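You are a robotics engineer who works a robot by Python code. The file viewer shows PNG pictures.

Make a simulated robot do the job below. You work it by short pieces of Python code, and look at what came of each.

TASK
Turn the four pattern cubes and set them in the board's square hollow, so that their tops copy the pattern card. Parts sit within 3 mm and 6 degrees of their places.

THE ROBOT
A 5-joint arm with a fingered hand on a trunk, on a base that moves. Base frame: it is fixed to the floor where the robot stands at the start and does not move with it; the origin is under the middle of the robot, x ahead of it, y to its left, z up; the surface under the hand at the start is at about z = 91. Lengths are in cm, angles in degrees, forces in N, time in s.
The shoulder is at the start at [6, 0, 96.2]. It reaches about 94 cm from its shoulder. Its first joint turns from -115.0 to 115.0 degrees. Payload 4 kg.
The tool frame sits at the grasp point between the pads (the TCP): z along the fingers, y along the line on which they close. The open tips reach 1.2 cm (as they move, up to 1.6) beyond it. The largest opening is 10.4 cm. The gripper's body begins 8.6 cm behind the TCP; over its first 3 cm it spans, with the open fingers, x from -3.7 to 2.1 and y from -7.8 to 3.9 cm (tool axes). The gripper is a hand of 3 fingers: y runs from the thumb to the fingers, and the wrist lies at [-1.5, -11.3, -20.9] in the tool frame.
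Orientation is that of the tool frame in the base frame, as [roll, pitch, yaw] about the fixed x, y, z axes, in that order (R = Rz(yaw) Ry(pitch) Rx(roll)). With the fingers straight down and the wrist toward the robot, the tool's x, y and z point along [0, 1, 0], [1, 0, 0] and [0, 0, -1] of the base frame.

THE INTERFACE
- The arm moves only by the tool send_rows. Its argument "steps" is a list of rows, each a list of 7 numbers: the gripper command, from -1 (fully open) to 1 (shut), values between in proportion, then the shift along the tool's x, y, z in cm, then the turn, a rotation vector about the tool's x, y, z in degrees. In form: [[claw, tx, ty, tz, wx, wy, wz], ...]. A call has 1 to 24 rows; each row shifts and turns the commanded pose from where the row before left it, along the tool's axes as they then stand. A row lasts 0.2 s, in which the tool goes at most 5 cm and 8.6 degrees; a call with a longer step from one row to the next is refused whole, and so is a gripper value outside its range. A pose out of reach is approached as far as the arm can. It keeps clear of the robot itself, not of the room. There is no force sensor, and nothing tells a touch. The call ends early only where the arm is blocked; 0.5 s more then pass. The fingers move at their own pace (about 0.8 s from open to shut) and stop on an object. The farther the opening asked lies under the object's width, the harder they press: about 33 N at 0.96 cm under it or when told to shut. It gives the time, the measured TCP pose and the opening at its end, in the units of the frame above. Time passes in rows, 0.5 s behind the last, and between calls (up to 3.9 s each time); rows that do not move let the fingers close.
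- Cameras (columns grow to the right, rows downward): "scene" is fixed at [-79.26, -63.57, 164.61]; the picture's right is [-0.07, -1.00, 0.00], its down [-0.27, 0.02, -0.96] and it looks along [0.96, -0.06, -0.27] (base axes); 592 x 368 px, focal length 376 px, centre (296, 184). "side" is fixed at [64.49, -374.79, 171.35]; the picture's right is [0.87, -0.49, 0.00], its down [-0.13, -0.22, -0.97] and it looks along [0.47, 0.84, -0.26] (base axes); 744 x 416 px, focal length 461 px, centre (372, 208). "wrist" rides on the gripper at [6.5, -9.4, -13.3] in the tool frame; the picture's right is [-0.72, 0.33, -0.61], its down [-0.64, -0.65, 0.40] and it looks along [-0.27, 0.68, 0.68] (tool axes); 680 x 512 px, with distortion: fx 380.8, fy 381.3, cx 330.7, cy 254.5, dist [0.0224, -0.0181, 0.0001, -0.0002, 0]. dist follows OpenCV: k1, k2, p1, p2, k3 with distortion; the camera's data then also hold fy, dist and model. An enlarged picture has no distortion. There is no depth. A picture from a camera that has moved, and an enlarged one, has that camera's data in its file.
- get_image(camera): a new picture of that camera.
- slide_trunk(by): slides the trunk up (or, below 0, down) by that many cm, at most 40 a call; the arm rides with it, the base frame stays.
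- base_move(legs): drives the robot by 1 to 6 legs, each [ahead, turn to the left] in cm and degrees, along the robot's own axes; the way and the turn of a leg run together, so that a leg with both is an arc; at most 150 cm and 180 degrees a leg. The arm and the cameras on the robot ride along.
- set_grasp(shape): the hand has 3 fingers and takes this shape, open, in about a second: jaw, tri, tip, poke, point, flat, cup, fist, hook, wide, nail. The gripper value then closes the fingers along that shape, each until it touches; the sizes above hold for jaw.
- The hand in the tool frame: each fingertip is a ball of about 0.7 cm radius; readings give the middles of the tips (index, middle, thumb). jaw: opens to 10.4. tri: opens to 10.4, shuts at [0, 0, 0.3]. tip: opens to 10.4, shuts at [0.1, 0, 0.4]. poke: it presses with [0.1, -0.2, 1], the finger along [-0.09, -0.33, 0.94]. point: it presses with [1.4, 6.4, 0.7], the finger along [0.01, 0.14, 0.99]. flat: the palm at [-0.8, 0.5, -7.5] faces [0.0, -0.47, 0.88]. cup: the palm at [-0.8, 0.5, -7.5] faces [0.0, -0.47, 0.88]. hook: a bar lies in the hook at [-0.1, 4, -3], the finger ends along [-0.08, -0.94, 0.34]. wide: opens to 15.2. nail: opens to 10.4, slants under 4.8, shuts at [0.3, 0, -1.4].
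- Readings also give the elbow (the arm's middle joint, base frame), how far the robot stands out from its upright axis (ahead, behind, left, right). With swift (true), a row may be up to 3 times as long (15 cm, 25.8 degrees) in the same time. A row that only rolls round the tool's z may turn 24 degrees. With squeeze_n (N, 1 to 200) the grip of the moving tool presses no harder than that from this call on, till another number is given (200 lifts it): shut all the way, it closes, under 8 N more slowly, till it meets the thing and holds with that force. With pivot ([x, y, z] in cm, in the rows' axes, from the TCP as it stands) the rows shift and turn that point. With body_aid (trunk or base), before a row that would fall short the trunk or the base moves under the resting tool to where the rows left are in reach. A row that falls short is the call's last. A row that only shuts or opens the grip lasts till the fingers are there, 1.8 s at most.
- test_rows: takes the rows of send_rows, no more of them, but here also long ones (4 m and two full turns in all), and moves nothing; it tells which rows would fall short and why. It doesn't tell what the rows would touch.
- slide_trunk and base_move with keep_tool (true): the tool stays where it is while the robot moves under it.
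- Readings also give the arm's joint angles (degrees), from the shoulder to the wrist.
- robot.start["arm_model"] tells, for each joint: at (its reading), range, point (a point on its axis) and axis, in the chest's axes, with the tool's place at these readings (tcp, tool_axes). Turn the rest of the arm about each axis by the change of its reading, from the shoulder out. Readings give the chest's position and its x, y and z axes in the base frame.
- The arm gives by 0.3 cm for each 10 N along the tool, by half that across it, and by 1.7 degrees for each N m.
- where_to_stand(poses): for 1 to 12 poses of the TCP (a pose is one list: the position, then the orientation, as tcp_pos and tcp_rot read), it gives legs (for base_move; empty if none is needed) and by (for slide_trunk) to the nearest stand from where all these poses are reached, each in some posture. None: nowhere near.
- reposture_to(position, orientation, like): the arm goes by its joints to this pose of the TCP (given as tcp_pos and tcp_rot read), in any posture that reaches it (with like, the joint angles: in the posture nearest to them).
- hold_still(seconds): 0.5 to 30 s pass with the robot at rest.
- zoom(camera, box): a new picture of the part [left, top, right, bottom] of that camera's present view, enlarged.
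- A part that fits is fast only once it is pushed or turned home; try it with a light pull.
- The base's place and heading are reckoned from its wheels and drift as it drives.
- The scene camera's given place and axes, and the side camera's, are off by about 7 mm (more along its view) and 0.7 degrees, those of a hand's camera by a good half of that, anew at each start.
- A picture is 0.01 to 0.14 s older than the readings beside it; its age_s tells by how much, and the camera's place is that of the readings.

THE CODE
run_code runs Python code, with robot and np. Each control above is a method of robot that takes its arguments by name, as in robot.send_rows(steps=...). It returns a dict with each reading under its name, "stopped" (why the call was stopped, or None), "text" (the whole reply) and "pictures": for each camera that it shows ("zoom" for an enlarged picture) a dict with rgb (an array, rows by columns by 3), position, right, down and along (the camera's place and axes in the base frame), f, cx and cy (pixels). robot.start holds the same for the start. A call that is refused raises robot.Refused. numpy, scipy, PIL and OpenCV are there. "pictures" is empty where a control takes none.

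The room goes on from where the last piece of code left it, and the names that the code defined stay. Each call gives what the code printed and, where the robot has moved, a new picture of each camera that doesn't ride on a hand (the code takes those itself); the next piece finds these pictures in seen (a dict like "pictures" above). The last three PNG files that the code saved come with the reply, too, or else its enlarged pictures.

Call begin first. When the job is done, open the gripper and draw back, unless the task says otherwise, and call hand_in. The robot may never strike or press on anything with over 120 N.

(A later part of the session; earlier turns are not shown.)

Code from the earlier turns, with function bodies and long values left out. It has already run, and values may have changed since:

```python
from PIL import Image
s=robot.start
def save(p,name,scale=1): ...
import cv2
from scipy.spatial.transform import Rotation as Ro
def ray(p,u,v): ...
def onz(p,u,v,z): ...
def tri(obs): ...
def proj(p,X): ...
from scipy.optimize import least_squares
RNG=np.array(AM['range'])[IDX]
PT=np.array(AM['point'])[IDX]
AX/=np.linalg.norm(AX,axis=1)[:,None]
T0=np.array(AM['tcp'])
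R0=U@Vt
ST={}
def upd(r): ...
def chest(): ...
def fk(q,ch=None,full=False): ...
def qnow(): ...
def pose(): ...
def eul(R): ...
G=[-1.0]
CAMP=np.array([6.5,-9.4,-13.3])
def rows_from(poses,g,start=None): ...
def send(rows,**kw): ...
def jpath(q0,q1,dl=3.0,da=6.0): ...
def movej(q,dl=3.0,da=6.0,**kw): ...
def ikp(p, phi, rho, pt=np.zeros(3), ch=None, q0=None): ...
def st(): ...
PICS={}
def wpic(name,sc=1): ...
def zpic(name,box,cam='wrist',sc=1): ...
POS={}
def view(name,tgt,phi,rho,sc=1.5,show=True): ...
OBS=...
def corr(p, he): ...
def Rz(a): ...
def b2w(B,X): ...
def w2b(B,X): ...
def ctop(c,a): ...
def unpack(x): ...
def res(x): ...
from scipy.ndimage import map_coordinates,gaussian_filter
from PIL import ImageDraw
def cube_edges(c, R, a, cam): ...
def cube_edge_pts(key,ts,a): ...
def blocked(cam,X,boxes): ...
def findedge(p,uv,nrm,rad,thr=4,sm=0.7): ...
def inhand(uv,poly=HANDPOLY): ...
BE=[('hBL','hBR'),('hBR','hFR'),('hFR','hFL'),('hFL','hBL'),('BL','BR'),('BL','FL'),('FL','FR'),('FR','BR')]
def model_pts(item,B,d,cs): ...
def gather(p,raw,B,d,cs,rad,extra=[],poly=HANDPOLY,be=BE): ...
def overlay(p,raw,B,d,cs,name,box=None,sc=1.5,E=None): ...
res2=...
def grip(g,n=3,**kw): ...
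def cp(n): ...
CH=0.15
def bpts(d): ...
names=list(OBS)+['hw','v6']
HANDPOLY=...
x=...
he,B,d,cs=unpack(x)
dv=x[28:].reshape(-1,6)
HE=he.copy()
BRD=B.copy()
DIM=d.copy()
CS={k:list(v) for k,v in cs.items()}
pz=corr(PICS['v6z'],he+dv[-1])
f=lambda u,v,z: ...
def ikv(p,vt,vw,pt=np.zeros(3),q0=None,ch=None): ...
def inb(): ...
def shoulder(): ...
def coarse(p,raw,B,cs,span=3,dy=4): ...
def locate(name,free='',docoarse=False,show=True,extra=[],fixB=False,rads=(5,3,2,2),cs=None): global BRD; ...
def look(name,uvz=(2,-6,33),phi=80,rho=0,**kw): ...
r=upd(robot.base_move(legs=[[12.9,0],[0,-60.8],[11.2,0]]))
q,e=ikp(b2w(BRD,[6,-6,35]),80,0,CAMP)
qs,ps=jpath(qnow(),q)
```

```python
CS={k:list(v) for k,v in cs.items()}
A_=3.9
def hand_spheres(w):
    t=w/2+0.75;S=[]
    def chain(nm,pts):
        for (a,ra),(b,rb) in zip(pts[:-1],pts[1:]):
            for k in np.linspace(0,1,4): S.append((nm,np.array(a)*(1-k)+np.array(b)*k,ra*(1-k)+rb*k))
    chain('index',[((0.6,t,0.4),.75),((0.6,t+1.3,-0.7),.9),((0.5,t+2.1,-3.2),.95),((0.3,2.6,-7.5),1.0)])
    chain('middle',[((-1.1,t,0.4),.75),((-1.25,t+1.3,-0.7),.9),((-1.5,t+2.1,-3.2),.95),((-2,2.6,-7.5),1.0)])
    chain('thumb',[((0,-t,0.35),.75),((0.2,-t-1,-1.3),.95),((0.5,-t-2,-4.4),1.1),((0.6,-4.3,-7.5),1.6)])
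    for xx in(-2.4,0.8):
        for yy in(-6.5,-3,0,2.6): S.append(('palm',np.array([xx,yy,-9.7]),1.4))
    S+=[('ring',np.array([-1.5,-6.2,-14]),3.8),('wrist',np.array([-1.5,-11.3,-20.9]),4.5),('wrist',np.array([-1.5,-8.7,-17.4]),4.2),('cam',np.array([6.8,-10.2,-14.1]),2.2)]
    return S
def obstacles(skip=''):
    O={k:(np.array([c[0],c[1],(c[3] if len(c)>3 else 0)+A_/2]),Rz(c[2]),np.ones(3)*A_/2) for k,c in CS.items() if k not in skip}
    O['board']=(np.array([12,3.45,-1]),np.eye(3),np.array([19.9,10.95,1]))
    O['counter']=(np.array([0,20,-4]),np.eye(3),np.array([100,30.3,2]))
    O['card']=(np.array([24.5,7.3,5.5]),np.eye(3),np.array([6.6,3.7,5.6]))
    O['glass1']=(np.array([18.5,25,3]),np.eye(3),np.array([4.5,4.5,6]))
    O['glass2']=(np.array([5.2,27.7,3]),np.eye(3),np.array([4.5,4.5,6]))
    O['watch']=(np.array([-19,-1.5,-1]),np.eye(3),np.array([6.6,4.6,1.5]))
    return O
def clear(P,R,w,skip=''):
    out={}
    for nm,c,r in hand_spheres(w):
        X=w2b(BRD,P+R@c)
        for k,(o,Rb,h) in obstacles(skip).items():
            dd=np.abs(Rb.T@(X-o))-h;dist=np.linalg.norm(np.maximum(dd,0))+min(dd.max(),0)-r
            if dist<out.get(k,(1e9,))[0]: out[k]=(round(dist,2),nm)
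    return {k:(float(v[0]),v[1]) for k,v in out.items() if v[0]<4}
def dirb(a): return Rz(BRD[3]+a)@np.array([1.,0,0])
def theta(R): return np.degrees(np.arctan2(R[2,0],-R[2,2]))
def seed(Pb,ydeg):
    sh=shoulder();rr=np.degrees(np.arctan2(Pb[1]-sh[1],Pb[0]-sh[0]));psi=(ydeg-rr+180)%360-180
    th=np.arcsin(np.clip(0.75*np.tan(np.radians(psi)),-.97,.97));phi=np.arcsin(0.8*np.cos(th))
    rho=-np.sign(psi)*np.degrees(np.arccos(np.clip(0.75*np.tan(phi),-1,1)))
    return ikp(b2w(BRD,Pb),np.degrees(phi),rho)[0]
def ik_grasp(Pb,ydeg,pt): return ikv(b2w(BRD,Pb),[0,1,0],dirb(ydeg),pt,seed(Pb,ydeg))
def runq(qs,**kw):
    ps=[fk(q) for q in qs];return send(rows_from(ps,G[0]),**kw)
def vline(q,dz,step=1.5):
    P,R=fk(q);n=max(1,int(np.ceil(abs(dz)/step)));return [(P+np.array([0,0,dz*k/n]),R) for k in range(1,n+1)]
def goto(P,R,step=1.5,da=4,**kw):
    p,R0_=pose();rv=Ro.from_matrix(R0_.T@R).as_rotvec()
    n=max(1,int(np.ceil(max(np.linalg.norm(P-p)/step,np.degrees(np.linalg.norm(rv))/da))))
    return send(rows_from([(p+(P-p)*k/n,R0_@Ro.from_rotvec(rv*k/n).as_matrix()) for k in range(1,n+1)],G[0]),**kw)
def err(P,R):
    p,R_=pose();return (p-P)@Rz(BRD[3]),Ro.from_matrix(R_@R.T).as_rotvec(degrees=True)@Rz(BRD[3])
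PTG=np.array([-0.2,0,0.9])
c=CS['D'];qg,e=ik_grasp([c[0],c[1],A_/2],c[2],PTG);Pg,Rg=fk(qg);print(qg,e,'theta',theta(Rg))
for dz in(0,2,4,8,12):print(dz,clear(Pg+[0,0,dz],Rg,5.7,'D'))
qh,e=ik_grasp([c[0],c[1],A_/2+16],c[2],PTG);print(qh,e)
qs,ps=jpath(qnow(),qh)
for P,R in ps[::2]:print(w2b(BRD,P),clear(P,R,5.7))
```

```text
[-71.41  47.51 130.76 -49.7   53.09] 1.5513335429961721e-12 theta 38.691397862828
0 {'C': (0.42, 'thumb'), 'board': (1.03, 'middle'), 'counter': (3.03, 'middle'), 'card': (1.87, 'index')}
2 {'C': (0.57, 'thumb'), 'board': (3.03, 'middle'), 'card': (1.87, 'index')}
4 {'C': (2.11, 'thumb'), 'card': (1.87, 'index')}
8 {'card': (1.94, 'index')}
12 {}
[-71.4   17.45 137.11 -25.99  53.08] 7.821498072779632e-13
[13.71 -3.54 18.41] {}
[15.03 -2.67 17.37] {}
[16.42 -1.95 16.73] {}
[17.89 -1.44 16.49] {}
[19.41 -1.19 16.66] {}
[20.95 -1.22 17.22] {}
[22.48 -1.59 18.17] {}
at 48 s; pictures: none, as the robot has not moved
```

```python
def toolR(ydeg,th):
    y=dirb(ydeg);h=dirb(ydeg+90);t=np.radians(th);z=-np.cos(t)*np.array([0,0,1.])+np.sin(t)*h
    return np.stack([np.cross(y,z),y,z],1)
WR=R0.T@(PT[3]-T0);AXT=R0.T@AX[4]
def travel(P,R):
    c,C=chest();sh=c+C@[6,0,0];a=R@AXT;W=P+R@WR;n=np.array([-a[1],a[0],0]);n/=np.linalg.norm(n)
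    t=(W-sh)@n/(C[:,0]@n);return t,np.linalg.norm((W-sh-t*C[:,0])[:2])
def station(Pb,ydeg,th,pt):
    R=toolR(ydeg,th);return travel(b2w(BRD,Pb)-R@pt,R)
def drive(t,turn=0):
    assert ST['tcp_pos'][2]>108
    legs=([[0,float(turn)]] if turn else [])+([[float(t),0]] if t else [])
    r=upd(robot.base_move(legs=legs))
    if r['stopped']:print('STOPPED',r['stopped'])
    inb()
c=CS['D'];t=station([c[0],c[1],A_/2],c[2],46,PTG);print(t)
for k,yd,th in[('C',28.04,46),('A',99,-42),('B',153.2,-42)]:print(k,station([CS[k][0],CS[k][1],2],yd,th,PTG))
print('put',station([0,9.5,2],90,-44,PTG),station([10,-2,2],90,-44,PTG),station([22,-2,2],90,-44,PTG))
drive(t[0])
look('l2',(12,-6,33),80,0,docoarse=True);inb()
qg,e=ik_grasp([c[0],c[1],A_/2],c[2],PTG);Pg,Rg=fk(qg);print(qg,e,'theta',theta(Rg),clear(Pg,Rg,5.7,'D'))
```

```text
(np.float64(3.7853087777311676), np.float64(29.956348189771926))
C (np.float64(-7.703394684596442), np.float64(30.27063489555838))
A (np.float64(-38.486374595697974), np.float64(41.80611079284243))
B (np.float64(17.431035337678534), np.float64(42.72783401637785))
put (np.float64(-74.16856660528644), np.float64(70.17188398941433)) (np.float64(-52.919413893642776), np.float64(53.59063969141092)) (np.float64(-40.54122407156708), np.float64(53.04231960625748))
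base in board [ 10.24 -51.09] heading 1.92 shoulder [ 16.25 -51.03  33.15] tcp [17.04 -4.02 18.97]
l2 B [ 59.7   21.35  93.21 -60.27] dB [-0.08 -0.04  0.01 -0.05] dv [ 0.   -0.   -0.01  0.04 -0.16  0.02] med 0.11 n 184 {}
base in board [ 10.28 -50.99] heading 1.97 shoulder [ 16.17 -50.85  33.17] tcp [18.56 -3.87 16.83]
[-75.37  50.67 133.26 -60.25  59.88] 4.74201554745355e-14 theta 46.03980374611383 {'C': (0.48, 'thumb'), 'board': (0.9, 'middle'), 'counter': (2.9, 'middle'), 'card': (2.06, 'index')}
at 50 s; pictures: scene, side, l2.png
```

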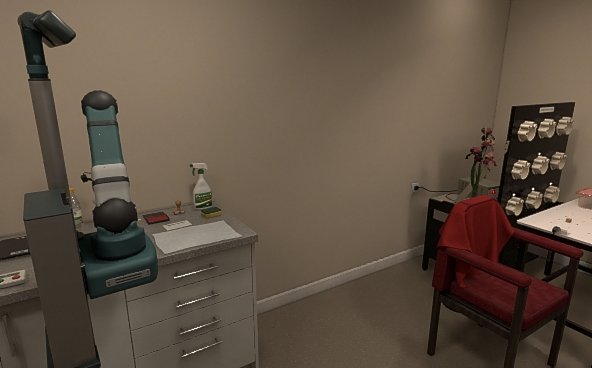

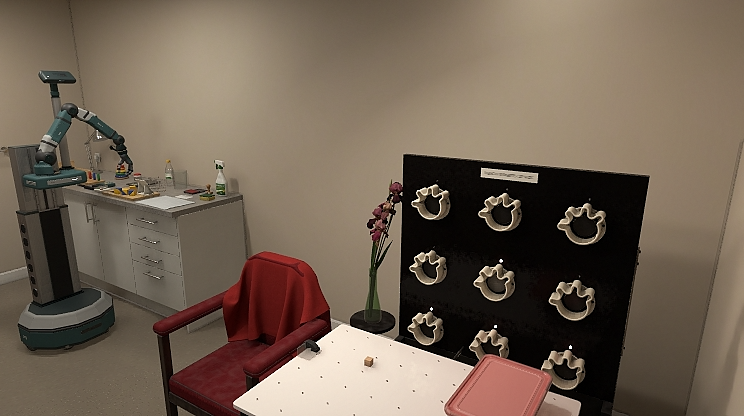

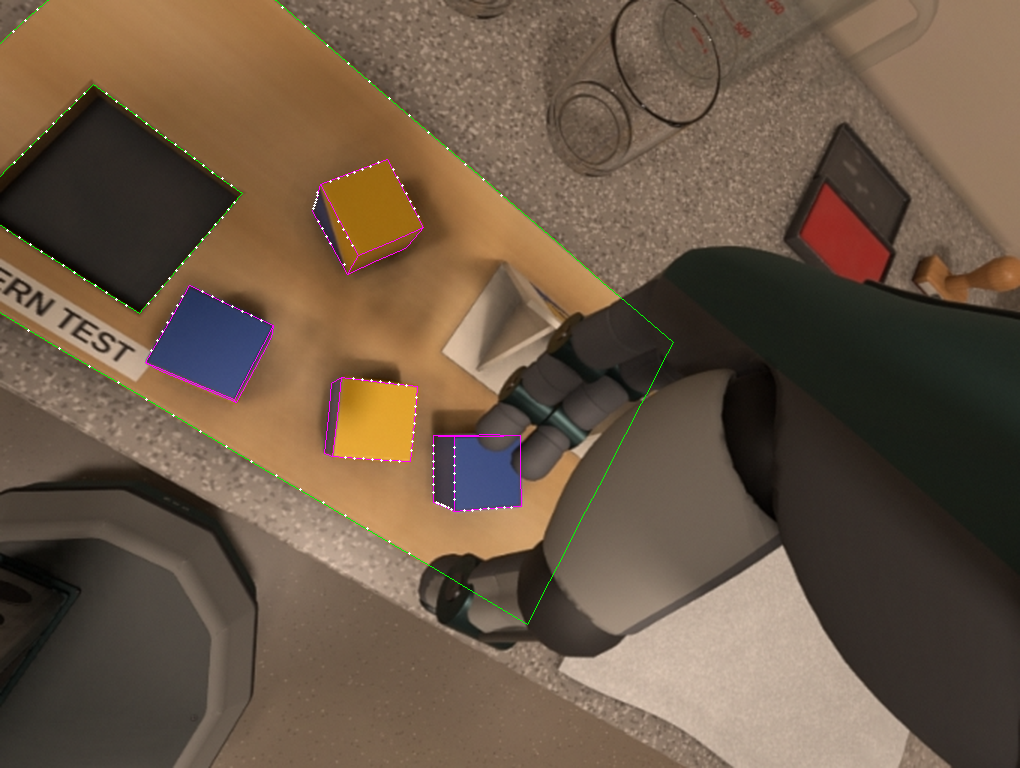

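```python
def checkpath(q1,w,skip=''):
    qs,ps=jpath(qnow(),q1,1.5,3);m={}
    for P,R in ps:
        for k,v in clear(P,R,w,skip).items():
            if v[0]<m.get(k,(9,))[0]:m[k]=v
    return m
grip(-0.1,1)
qh,e=ik_grasp([c[0],c[1],A_/2+15],c[2],PTG);print(qh,e,checkpath(qh,5.7))
movej(qh);st()
print(robot.test_rows(steps=rows_from(vline(qh,-15),G[0]))['text'])
goto(Pg+[0,0,5],Rg);st();print(err(Pg+[0,0,5],Rg))
goto(Pg+[0,0,5],Rg);st();print(err(Pg+[0,0,5],Rg))
wpic('g1');dv=locate('g1',fixB=True)
def side(name,Pb=None,wd=60,sc=1.3):
    X=np.array(ST['tcp_pos']) if Pb is None else b2w(BRD,Pb)
    c=proj(s['pictures']['side'],X+[2,-1,0])[0];return zpic(name,[c[0]-wd/2,c[1]-wd*.28,c[0]+wd/2,c[1]+wd*.28],'side',sc)
_=side('sd')
```

```text
[-75.38  20.35 141.53 -38.22  59.91] 3.406115335640877e-14 {'card': (1.92, 'index')}
t 54.4 tcp [69.41, 0.07, 110.92] [179.6, -46.0, 63.7] q [-75.4  20.5 141.6 -38.6  59.7] w 5.56 chest [20.4, -12.83, 126.38] base [20.51, -12.86, -58.3]
every row is in reach
fingertips at the last pose, as now bent (base frame): [[72.9, -0.8, 96.1], [72.3, -1.8, 94.9], [66.3, 2.0, 95.8]]
t 56.2 tcp [69.56, 0.26, 100.73] [179.6, -46.1, 63.9] q [-75.5  41.1 137.1 -54.7  59.6] w 5.56 chest [20.42, -12.8, 126.38] base [20.51, -12.86, -58.3]
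(array([-0.08,  0.1 , -0.2 ]), array([ 0.2 , -0.2 ,  0.29]))
t 56.7 tcp [69.39, 0.09, 101.05] [-179.4, -46.2, 62.6] q [-75.3  40.5 137.5 -54.2  60.4] w 5.56 chest [20.39, -12.82, 126.38] base [20.51, -12.86, -58.3]
(array([-0.02, -0.13,  0.12]), array([-0.09,  0.44, -0.29]))
g1 B [ 59.7   21.35  93.21 -60.27] dB [ 0.  0. -0.  0.] dv [ 0.21  0.02 -0.1  -0.07  0.04  0.03] med 0.29 n 93 {}
at 57 s; pictures: scene, side, g1.png, sd.png
```

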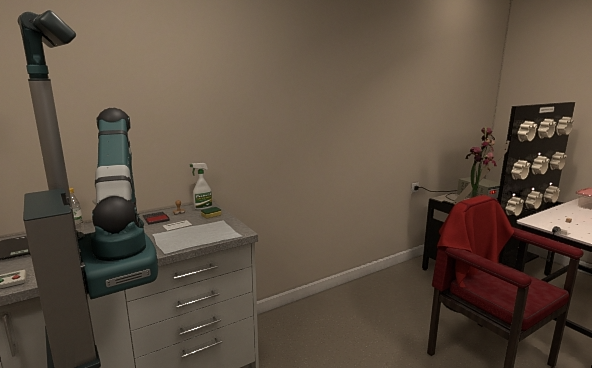

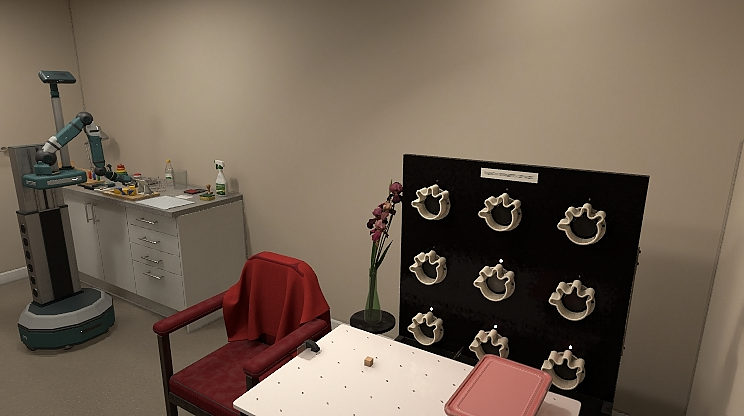

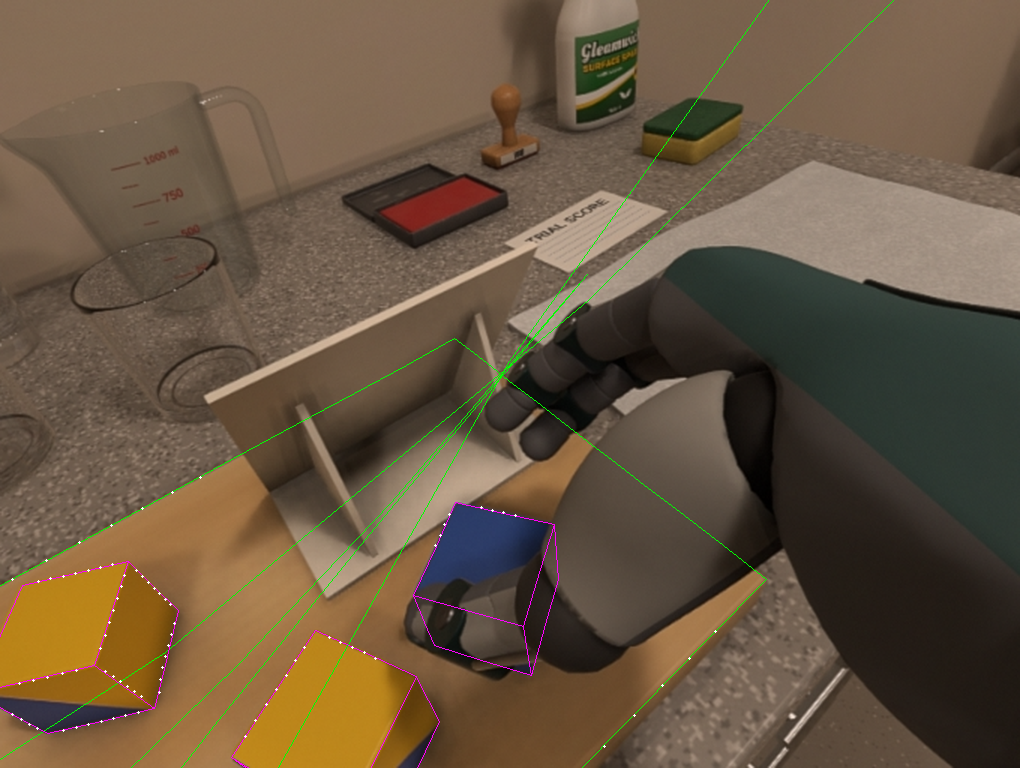

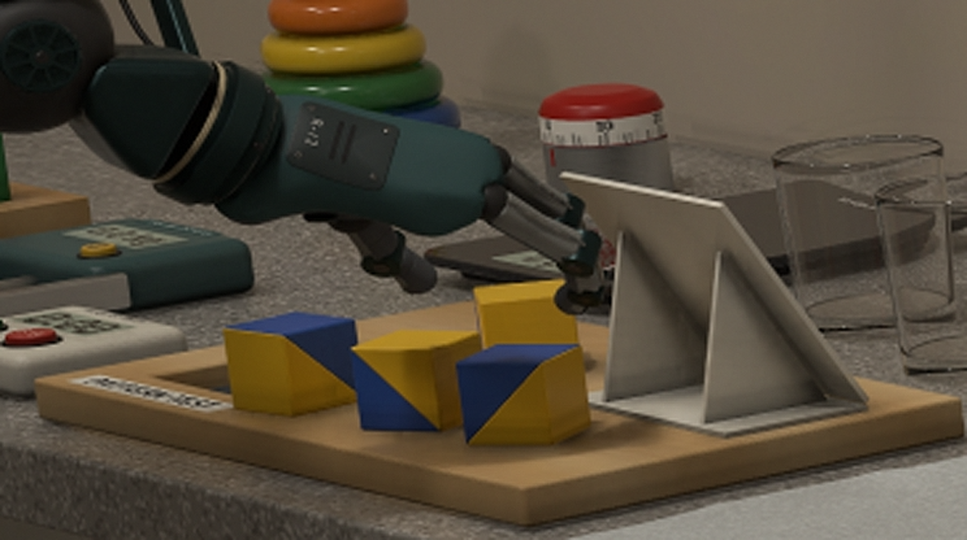

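```python
goto(Pg,Rg,step=0.8);print(err(Pg,Rg))
wpic('g2',1.5)
r=grip(1.0,1,squeeze_n=10);st();print(r['fingertips'],err(Pg,Rg))
wpic('g3',1.5);_=side('sd',wd=50)
```

```text
(array([ 0.14,  0.08, -0.02]), array([-0.03, -0.02, -0.02]))
t 59.8 tcp [69.7, 0.06, 95.92] [-179.9, -46.0, 63.2] q [-75.3  50.7 133.1 -60.   59.9] w 3.56 chest [20.43, -12.8, 126.37] base [20.51, -12.86, -58.3]
[[0.65, 2.36, 0.39], [-1.06, 2.39, 0.34], [0.08, -2.72, 0.19]] (array([ 0.16,  0.12, -0.01]), array([-0.07,  0.04, -0.05]))
at 60 s; pictures: scene, side, g2.png, g3.png, sd.png
```

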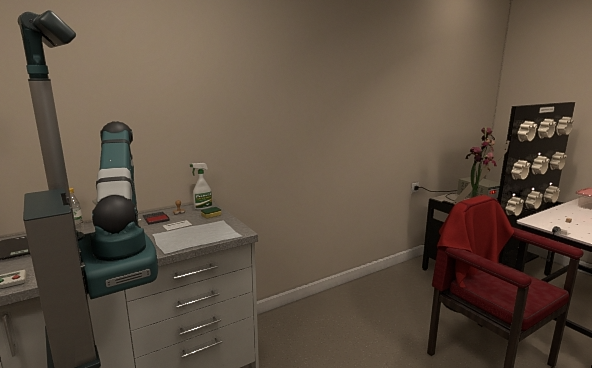

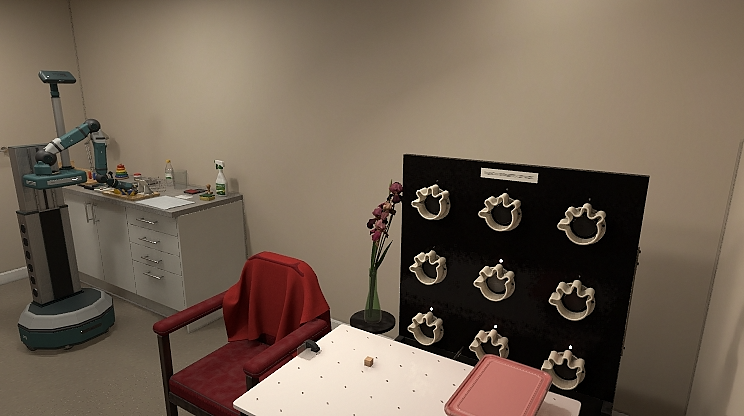

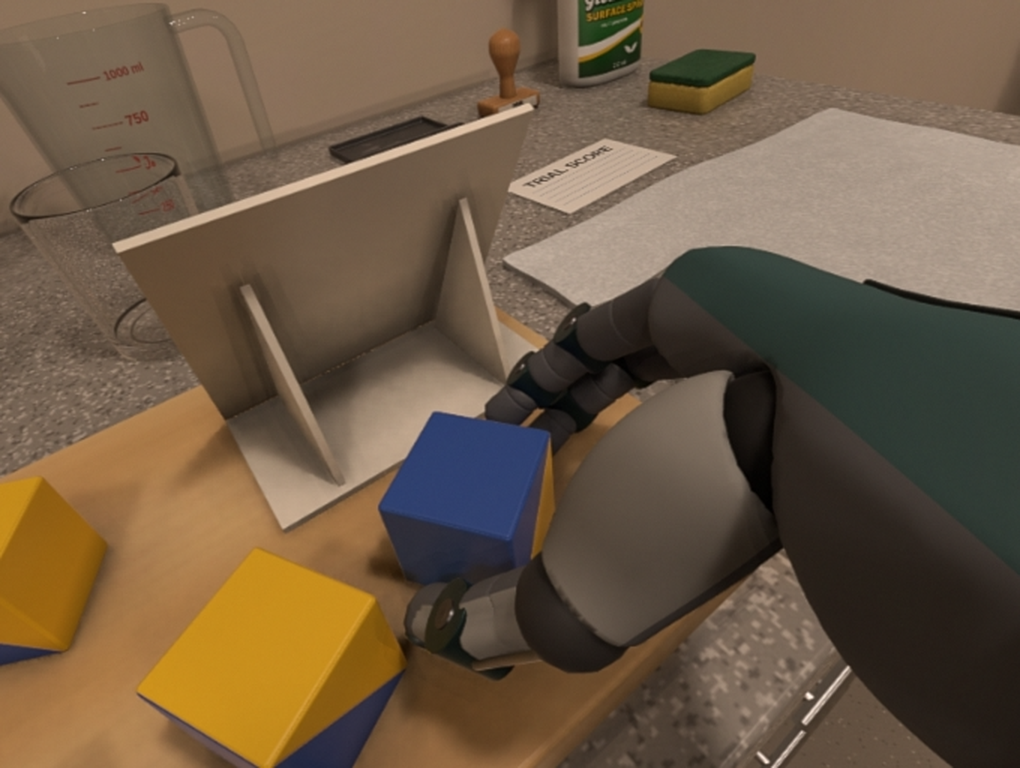

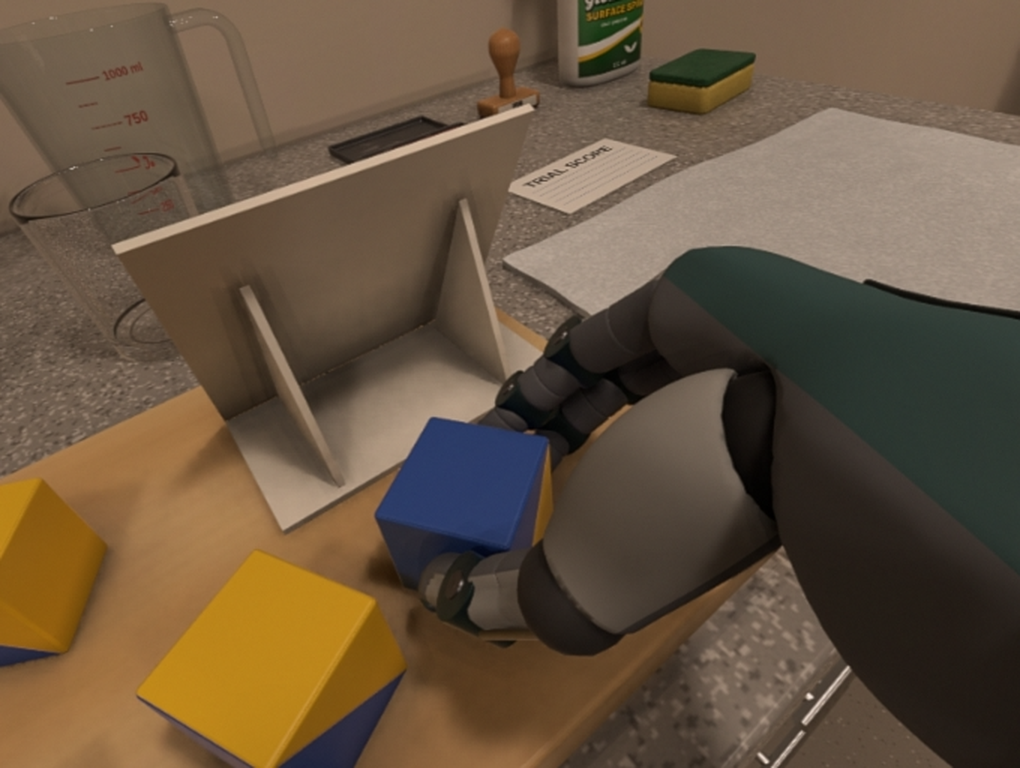

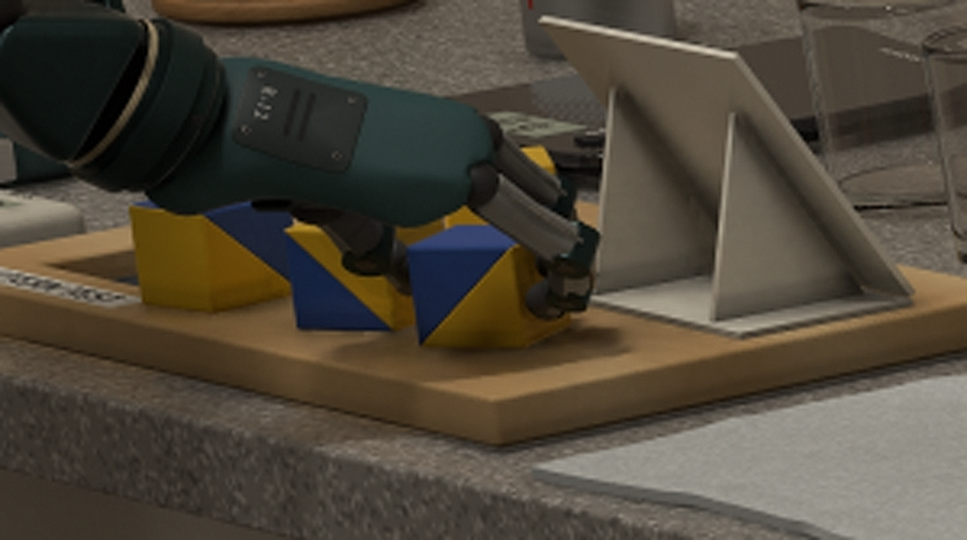

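```python
Ms=[];Ps=[]
for n in POS:
    R_=Ro.from_euler('xyz',POS[n]['tcp_rot'],degrees=True).as_matrix();p=PICS[n]
    Ms.append(R_.T@np.stack([p['right'],p['down'],p['along']],1));Ps.append(R_.T@(p['position']-POS[n]['tcp_pos']))
print(np.array(Ps))
MC=Ro.from_matrix(np.array(Ms)).mean().as_matrix();PC=np.mean(Ps,0)
def toolcam(raw):
    q={k:v for k,v in raw.items() if k in('f','fy','cx','cy','dist')};q['position']=PC.copy();q['right'],q['down'],q['along']=MC.T
    return corr(q,HE)
THUMB=np.array([(412,590),(420,562),(445,546),(490,550),(535,535),(550,490),(590,430),(650,385),(720,362),(1020,300),(1020,768),(640,768),(560,660),(490,650),(430,620)])/1.5
def inhand_fit(name,ct,Rt,rads=(8,5,3,2),zoomed=None,show=True,sig=(1.0,8)):
    raw=PICS[name];p=toolcam(raw);x=np.zeros(6)
    po=lambda x:(ct+x[:3],Ro.from_rotvec(x[3:],degrees=True).as_matrix()@Rt)
    for rad in rads:
        c_,R_=po(x);E=[]
        for key,vi,vj in cube_edges(c_,R_,A_,p['position']):
            sil=min(vi,vj)<0
            if not((sil and max(vi,vj)>0.12) or (not sil and min(vi,vj)>0.12)):continue
            ts=np.linspace(0.1,0.9,14);Xt=cube_edge_pts(key,ts,A_)@R_.T+c_
            uv=proj(p,Xt);t=np.gradient(uv,axis=0);t/=np.linalg.norm(t,axis=1)[:,None];n=np.stack([-t[:,1],t[:,0]],1)
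            e,ok=findedge(raw,uv,n,rad,thr=3)
            ok&=~inhand(proj(toolcam(PICS['g3']),Xt),THUMB)
            if ok.sum()>=3:E.append((key,ts[ok],e[ok],n[ok]))
        def f(x):
            c_,R_=po(x)
            return np.r_[np.concatenate([((proj(p,cube_edge_pts(k,ts,A_)@R_.T+c_)-e)*n).sum(1)/0.5 for k,ts,e,n in E]),x[:3]/sig[0],x[3:]/sig[1]]
        r=least_squares(f,x,loss='cauchy');x=r.x
    c_,R_=po(x);print(name,'in hand',c_,'d',x,'med',round(np.median(np.abs(r.fun))*.5,2),len(r.fun))
    if show:
        cc=proj(p,c_)[0];box=[int(cc[0]-130),int(cc[1]-100),int(cc[0]+130),int(cc[1]+100)] if 'dist' in raw else [0,0,680,512];sc=3.5 if 'dist' in raw else 1.4
        im=Image.fromarray(raw['rgb']).crop(box);im=im.resize((int(im.width*sc),int(im.height*sc)),Image.LANCZOS);dr=ImageDraw.Draw(im)
        g=lambda uv:[((u+0.5-box[0])*sc,(v+0.5-box[1])*sc) for u,v in uv]
        for key,vi,vj in cube_edges(c_,R_,A_,p['position']):dr.line(g(proj(p,cube_edge_pts(key,np.linspace(0,1,3),A_)@R_.T+c_)),fill=(255,0,255))
        for k,ts,e,n in E:
            for u,v in g(e):dr.ellipse([u-1,v-1,u+1,v+1],fill=(255,255,255))
        im.save(name+'.png')
    return c_,R_
P_,R_=pose();ct=R_.T@(b2w(BRD,[c[0],c[1],A_/2])-P_)+[0,-0.2,0];Rt=R_.T@Rz(BRD[3]+c[2])
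ct,Rt=inhand_fit('g3',ct,Rt)
goto(Pg+[0,0,3],Rg,step=0.8);goto(Pg+[0,0,16],Rg,step=2);st()
wpic('h1');ct,Rt=inhand_fit('h1',ct,Rt);print(Rt)
```

```text
[[  6.54  -9.1  -13.22]
 [  6.32  -9.37 -13.38]
 [  6.39  -9.5  -13.34]
 [  6.54  -9.47 -13.12]
 [  6.48  -9.45 -13.14]]
g3 in hand [-0.07 -0.26  0.88] d [ 0.13  0.15 -0.   -0.74  0.3  -0.28] med 0.18 80
t 62.9 tcp [69.45, 0.09, 112.08] [-179.9, -46.0, 63.3] q [-75.4  18.2 141.7 -36.1  59.9] w 3.33 chest [20.46, -12.8, 126.37] base [20.51, -12.86, -58.3]
h1 in hand [ 0.37 -0.38  0.48] d [ 0.44 -0.12 -0.4  -7.07  5.27 -3.68] med 0.23 52
[[ 0.06  0.76  0.64]
 [ 0.99  0.04 -0.15]
 [-0.14  0.65 -0.75]]
at 63 s; pictures: scene, side, g3.png, h1.png
```

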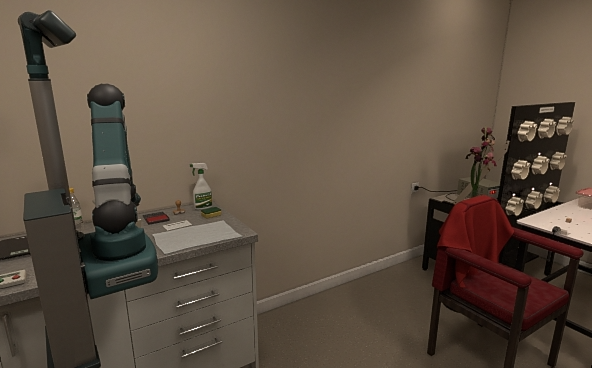

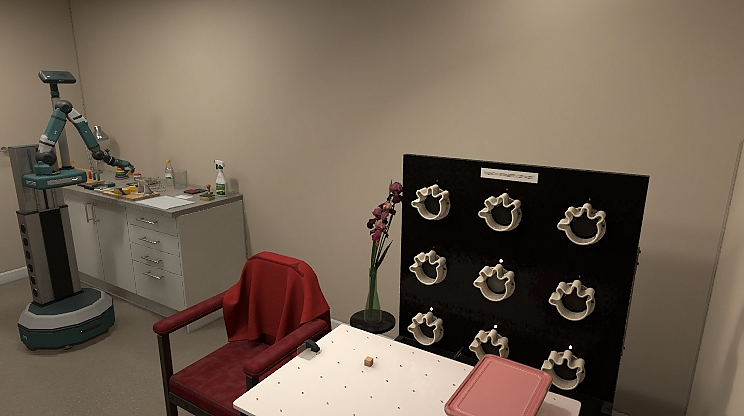

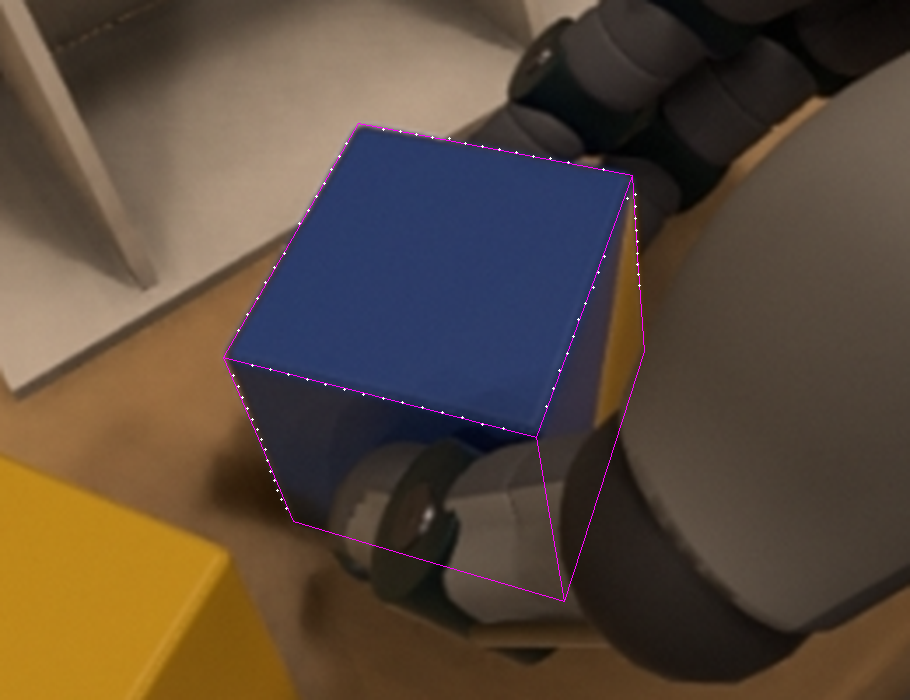

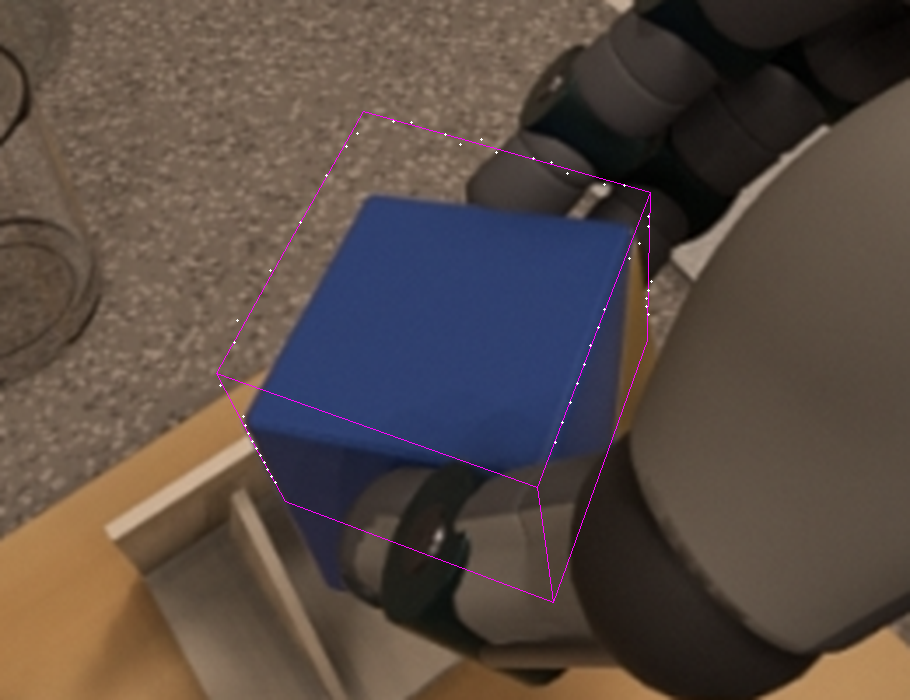

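```python
r=robot.get_image(camera='wrist');PICS['h2']=r['pictures']['wrist'];print({k:v for k,v in r.items() if k not in('pictures','text')})
a=np.hstack([PICS[n]['rgb'][230:460,220:440] for n in('g3','h1','h2')]);Image.fromarray(a).resize((660*2,460),Image.LANCZOS).save('cmp.png')
_=side('sd',wd=36)
print(ST['fingertips'])
```

```text
{'stopped': None, 'taken': ''}
[[0.68, 2.25, 0.41], [-1.16, 2.29, 0.4], [0.08, -2.72, 0.19]]
at 63 s; pictures: cmp.png, sd.png
```

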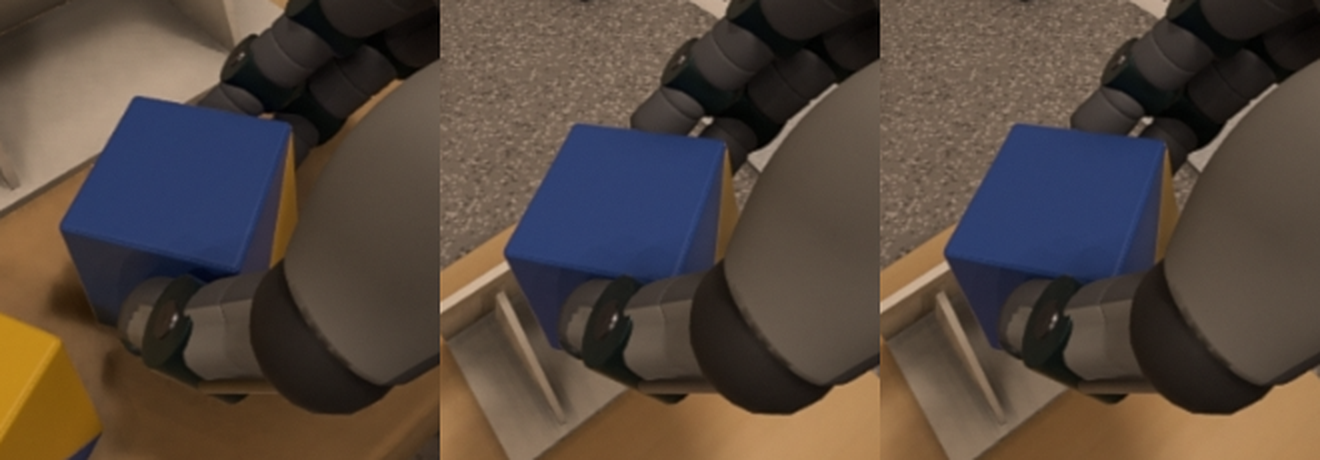

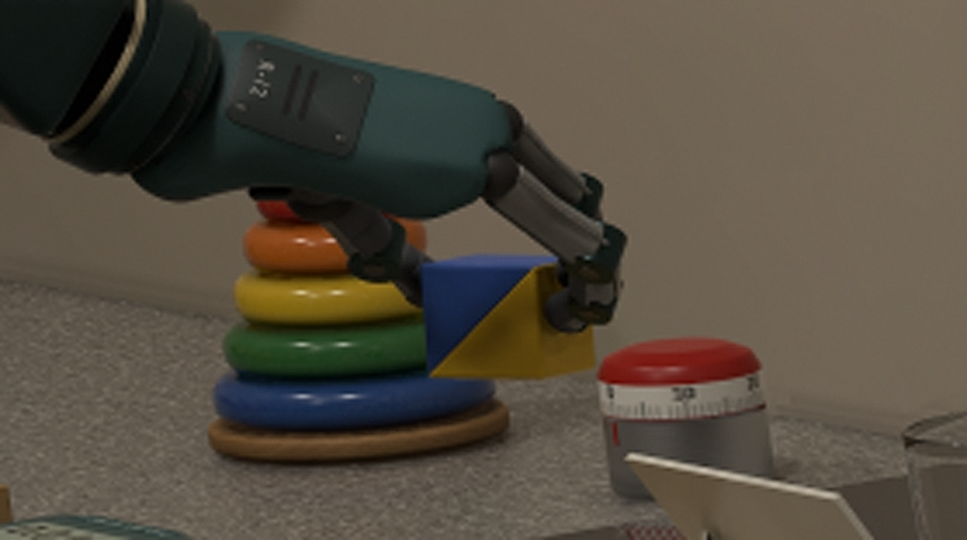

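```python
goto(Pg+[0,0,2.0],Rg,step=3);st();wpic('h3')
r=upd(robot.hold_still(seconds=4));wpic('h4');st();print(r['fingertips'])
def cmp(ns):
    a=np.hstack([PICS[n]['rgb'][230:460,220:440] for n in ns]);Image.fromarray(a).resize((440*len(ns),460),Image.LANCZOS).save('cmp.png')
cmp(['h2','h3','h4'])
_=side('sd',wd=36)
```

```text
t 64.4 tcp [69.82, 0.13, 97.84] [179.9, -45.9, 63.2] q [-75.2  47.  134.6 -58.   59.8] w 3.33 chest [20.42, -12.8, 126.38] base [20.51, -12.86, -58.3]
t 68.4 tcp [69.85, 0.09, 97.85] [-180.0, -45.9, 63.2] q [-75.2  47.  134.6 -57.9  59.8] w 3.35 chest [20.43, -12.8, 126.38] base [20.51, -12.86, -58.3]
[[0.64, 2.19, 0.4], [-1.16, 2.29, 0.4], [-0.07, -2.69, 0.25]]
at 68 s; pictures: scene, side, h4.png, cmp.png, sd.png
```

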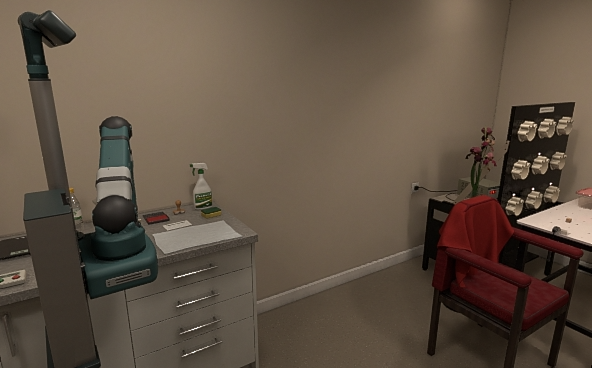

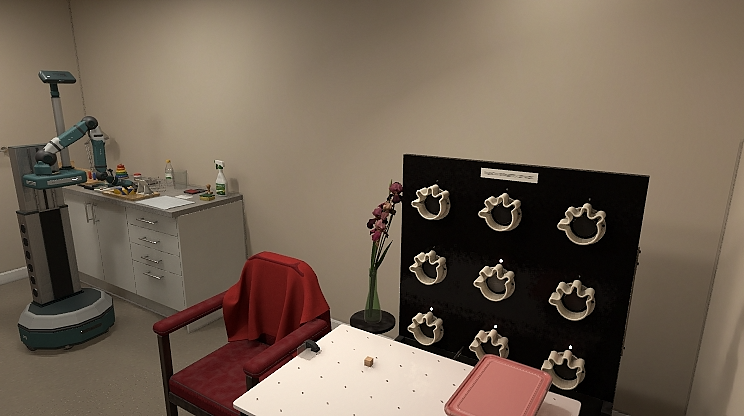

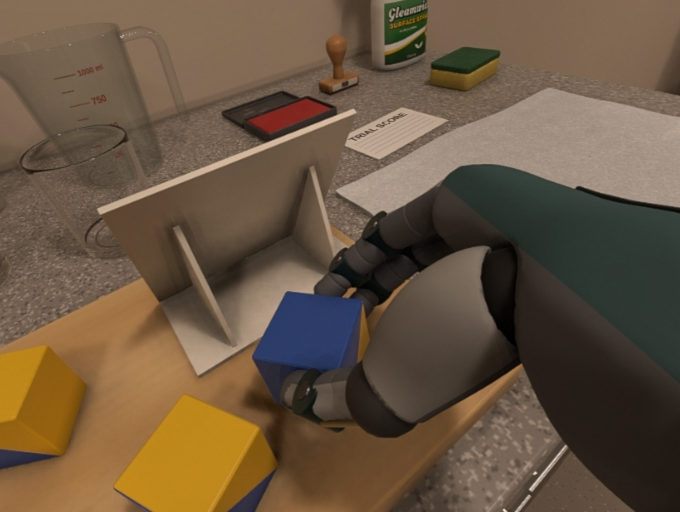

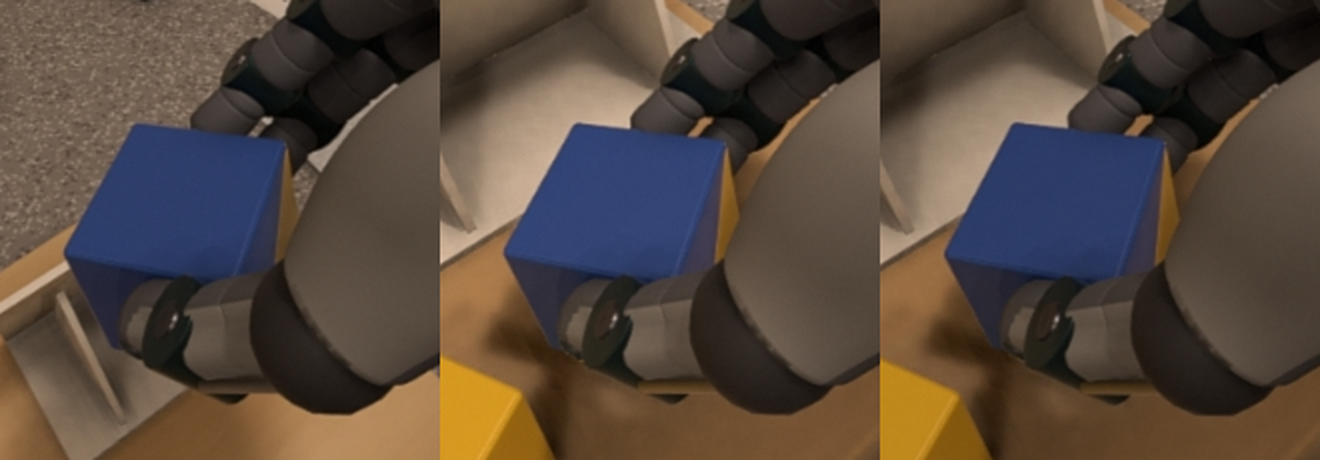

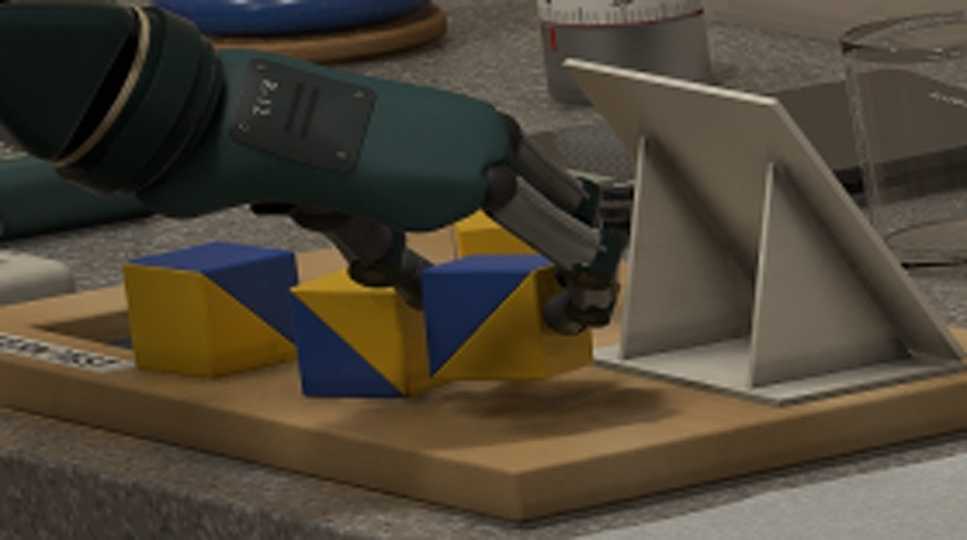

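```python
P_,R_=pose();ct0=np.array([-0.07,-0.26,0.88])+R_.T@[0,0,-0.9];Rt0=Rg.T@Rz(BRD[3]+c[2])
ct,Rt=inhand_fit('h4',ct0,Rt0)
cw=w2b(BRD,P_+R_@ct);Rw=Rz(BRD[3]).T@R_@Rt;print(cw,eul(Rw))
dz=cw[2]-A_/2
goto(P_+[0,0,-dz+0.02],R_,step=0.4);st()
grip(-0.1,2);st()
wpic('g4');CS['D'][:3]=[cw[0],cw[1],eul(Rw)[2]];locate('g4',free='D',fixB=True)
```

```text
h4 in hand [-0.63 -0.27  1.41] d [ 0.09 -0.01 -0.1   0.   -3.95 -1.56] med 0.19 72
[22.95 -1.4   3.21] [-4.1  -1.08 34.6 ]
t 69.6 tcp [69.57, 0.17, 96.65] [-180.0, -46.1, 63.3] q [-75.4  49.3 133.7 -59.3  59.9] w 3.42 chest [20.42, -12.81, 126.38] base [20.51, -12.86, -58.3]
t 71.0 tcp [69.55, 0.17, 96.62] [180.0, -45.9, 63.3] q [-75.4  49.3 133.7 -59.3  59.9] w 5.75 chest [20.43, -12.8, 126.38] base [20.51, -12.86, -58.3]
g4 B [ 59.7   21.35  93.21 -60.27] dB [-0. -0.  0.  0.] dv [-0.06  0.07  0.14 -0.    0.12  0.03] med 0.15 n 58 {'D': [22.87, -1.27, 34.73]}
at 71 s; pictures: scene, side, h4.png, g4.png
```

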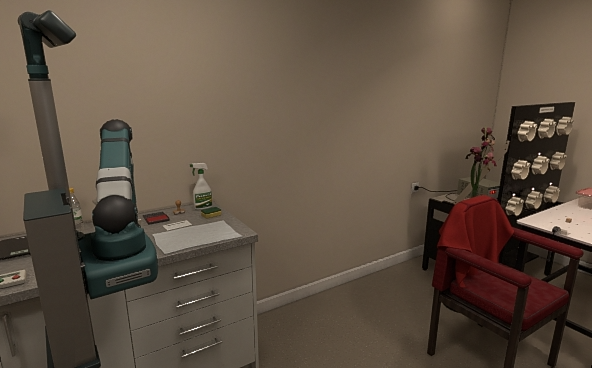

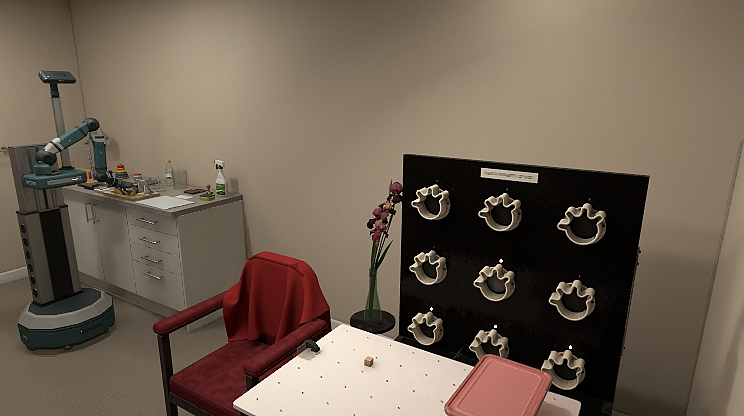

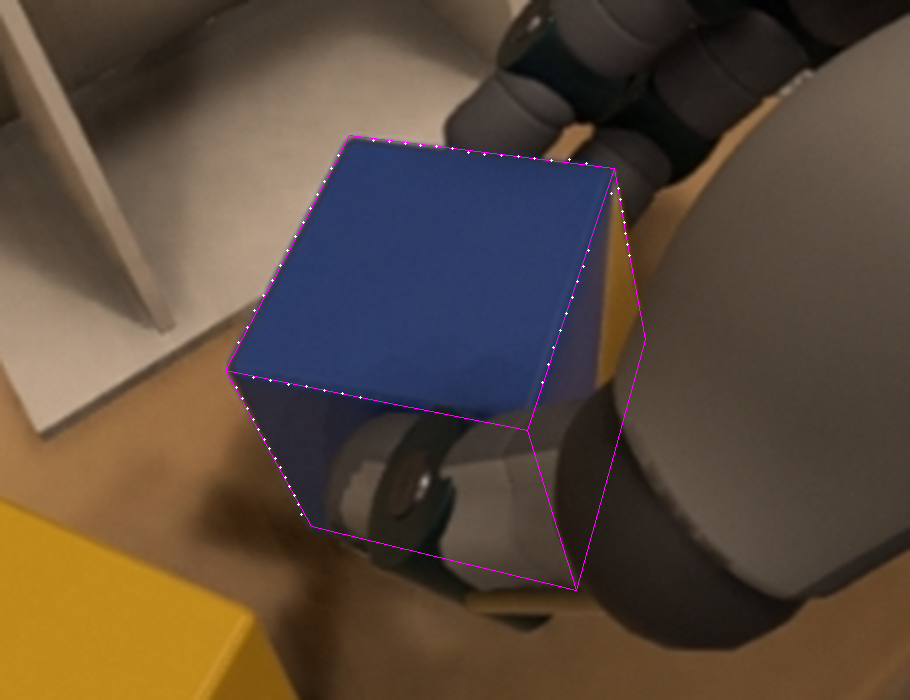

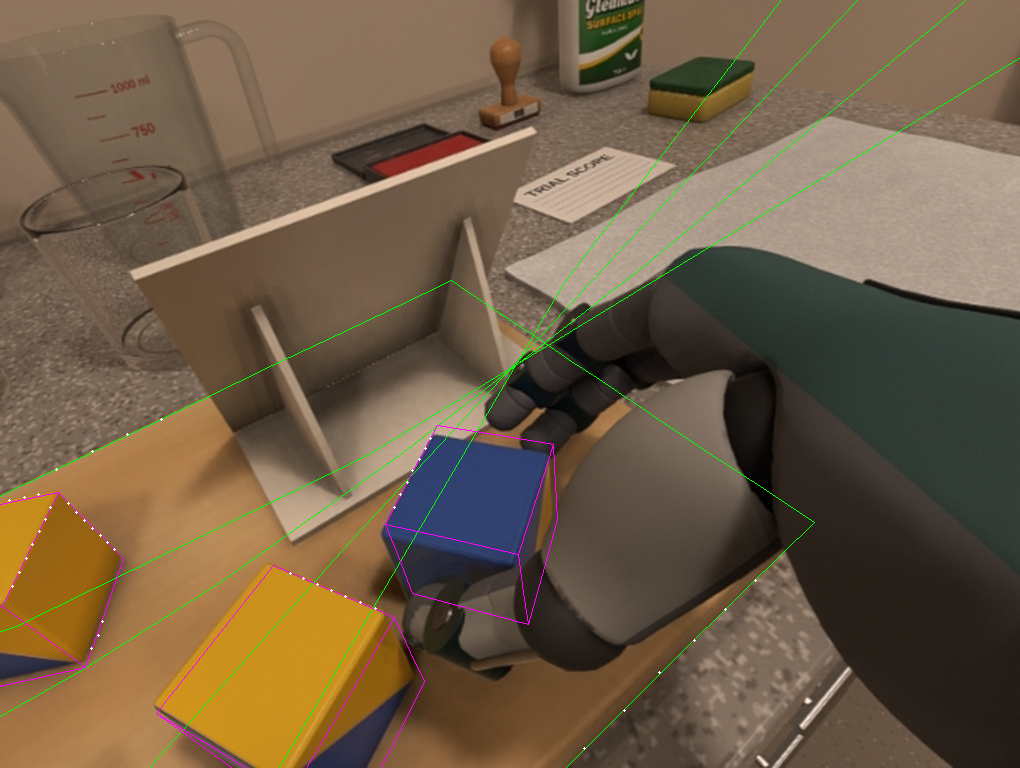

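```python
def close(n=10):
    r=grip(1.0,1,squeeze_n=n);w0=r['gripper_width']
    r=upd(robot.hold_still(seconds=2));print('closed',w0,r['gripper_width'],r['fingertips']);return r
grip(0.0,1)
goto(Pg,Rg,step=0.5);print(err(Pg,Rg))
close(12);wpic('g5')
ct,Rt=inhand_fit('g5',np.array([-0.07,-0.26,0.88]),Rg.T@Rz(BRD[3]+34))
goto(Pg+[0,0,2],Rg,step=0.5);st();wpic('h5');ct,Rt=inhand_fit('h5',ct,Rt)
cmp(['g3','g5','h5'])
```

```text
(array([-0.03,  0.05,  0.03]), array([-0.15, -0.02, -0.05]))
closed 3.33 3.31 [[0.58, 2.31, 0.31], [-1.12, 2.28, 0.39], [0.02, -2.71, 0.27]]
g5 in hand [-0.12 -0.36  0.89] d [-0.05 -0.1   0.01  0.14  0.22  0.38] med 0.16 80
t 77.3 tcp [69.58, 0.07, 97.87] [179.6, -46.2, 63.7] q [-75.4  47.1 134.9 -58.6  59.7] w 3.27 chest [20.41, -12.81, 126.38] base [20.51, -12.86, -58.3]
h5 in hand [-0.17 -0.31  0.95] d [-0.05  0.04  0.06 -0.3   0.21 -1.55] med 0.17 80
at 77 s; pictures: scene, side, g5.png, h5.png, cmp.png
```

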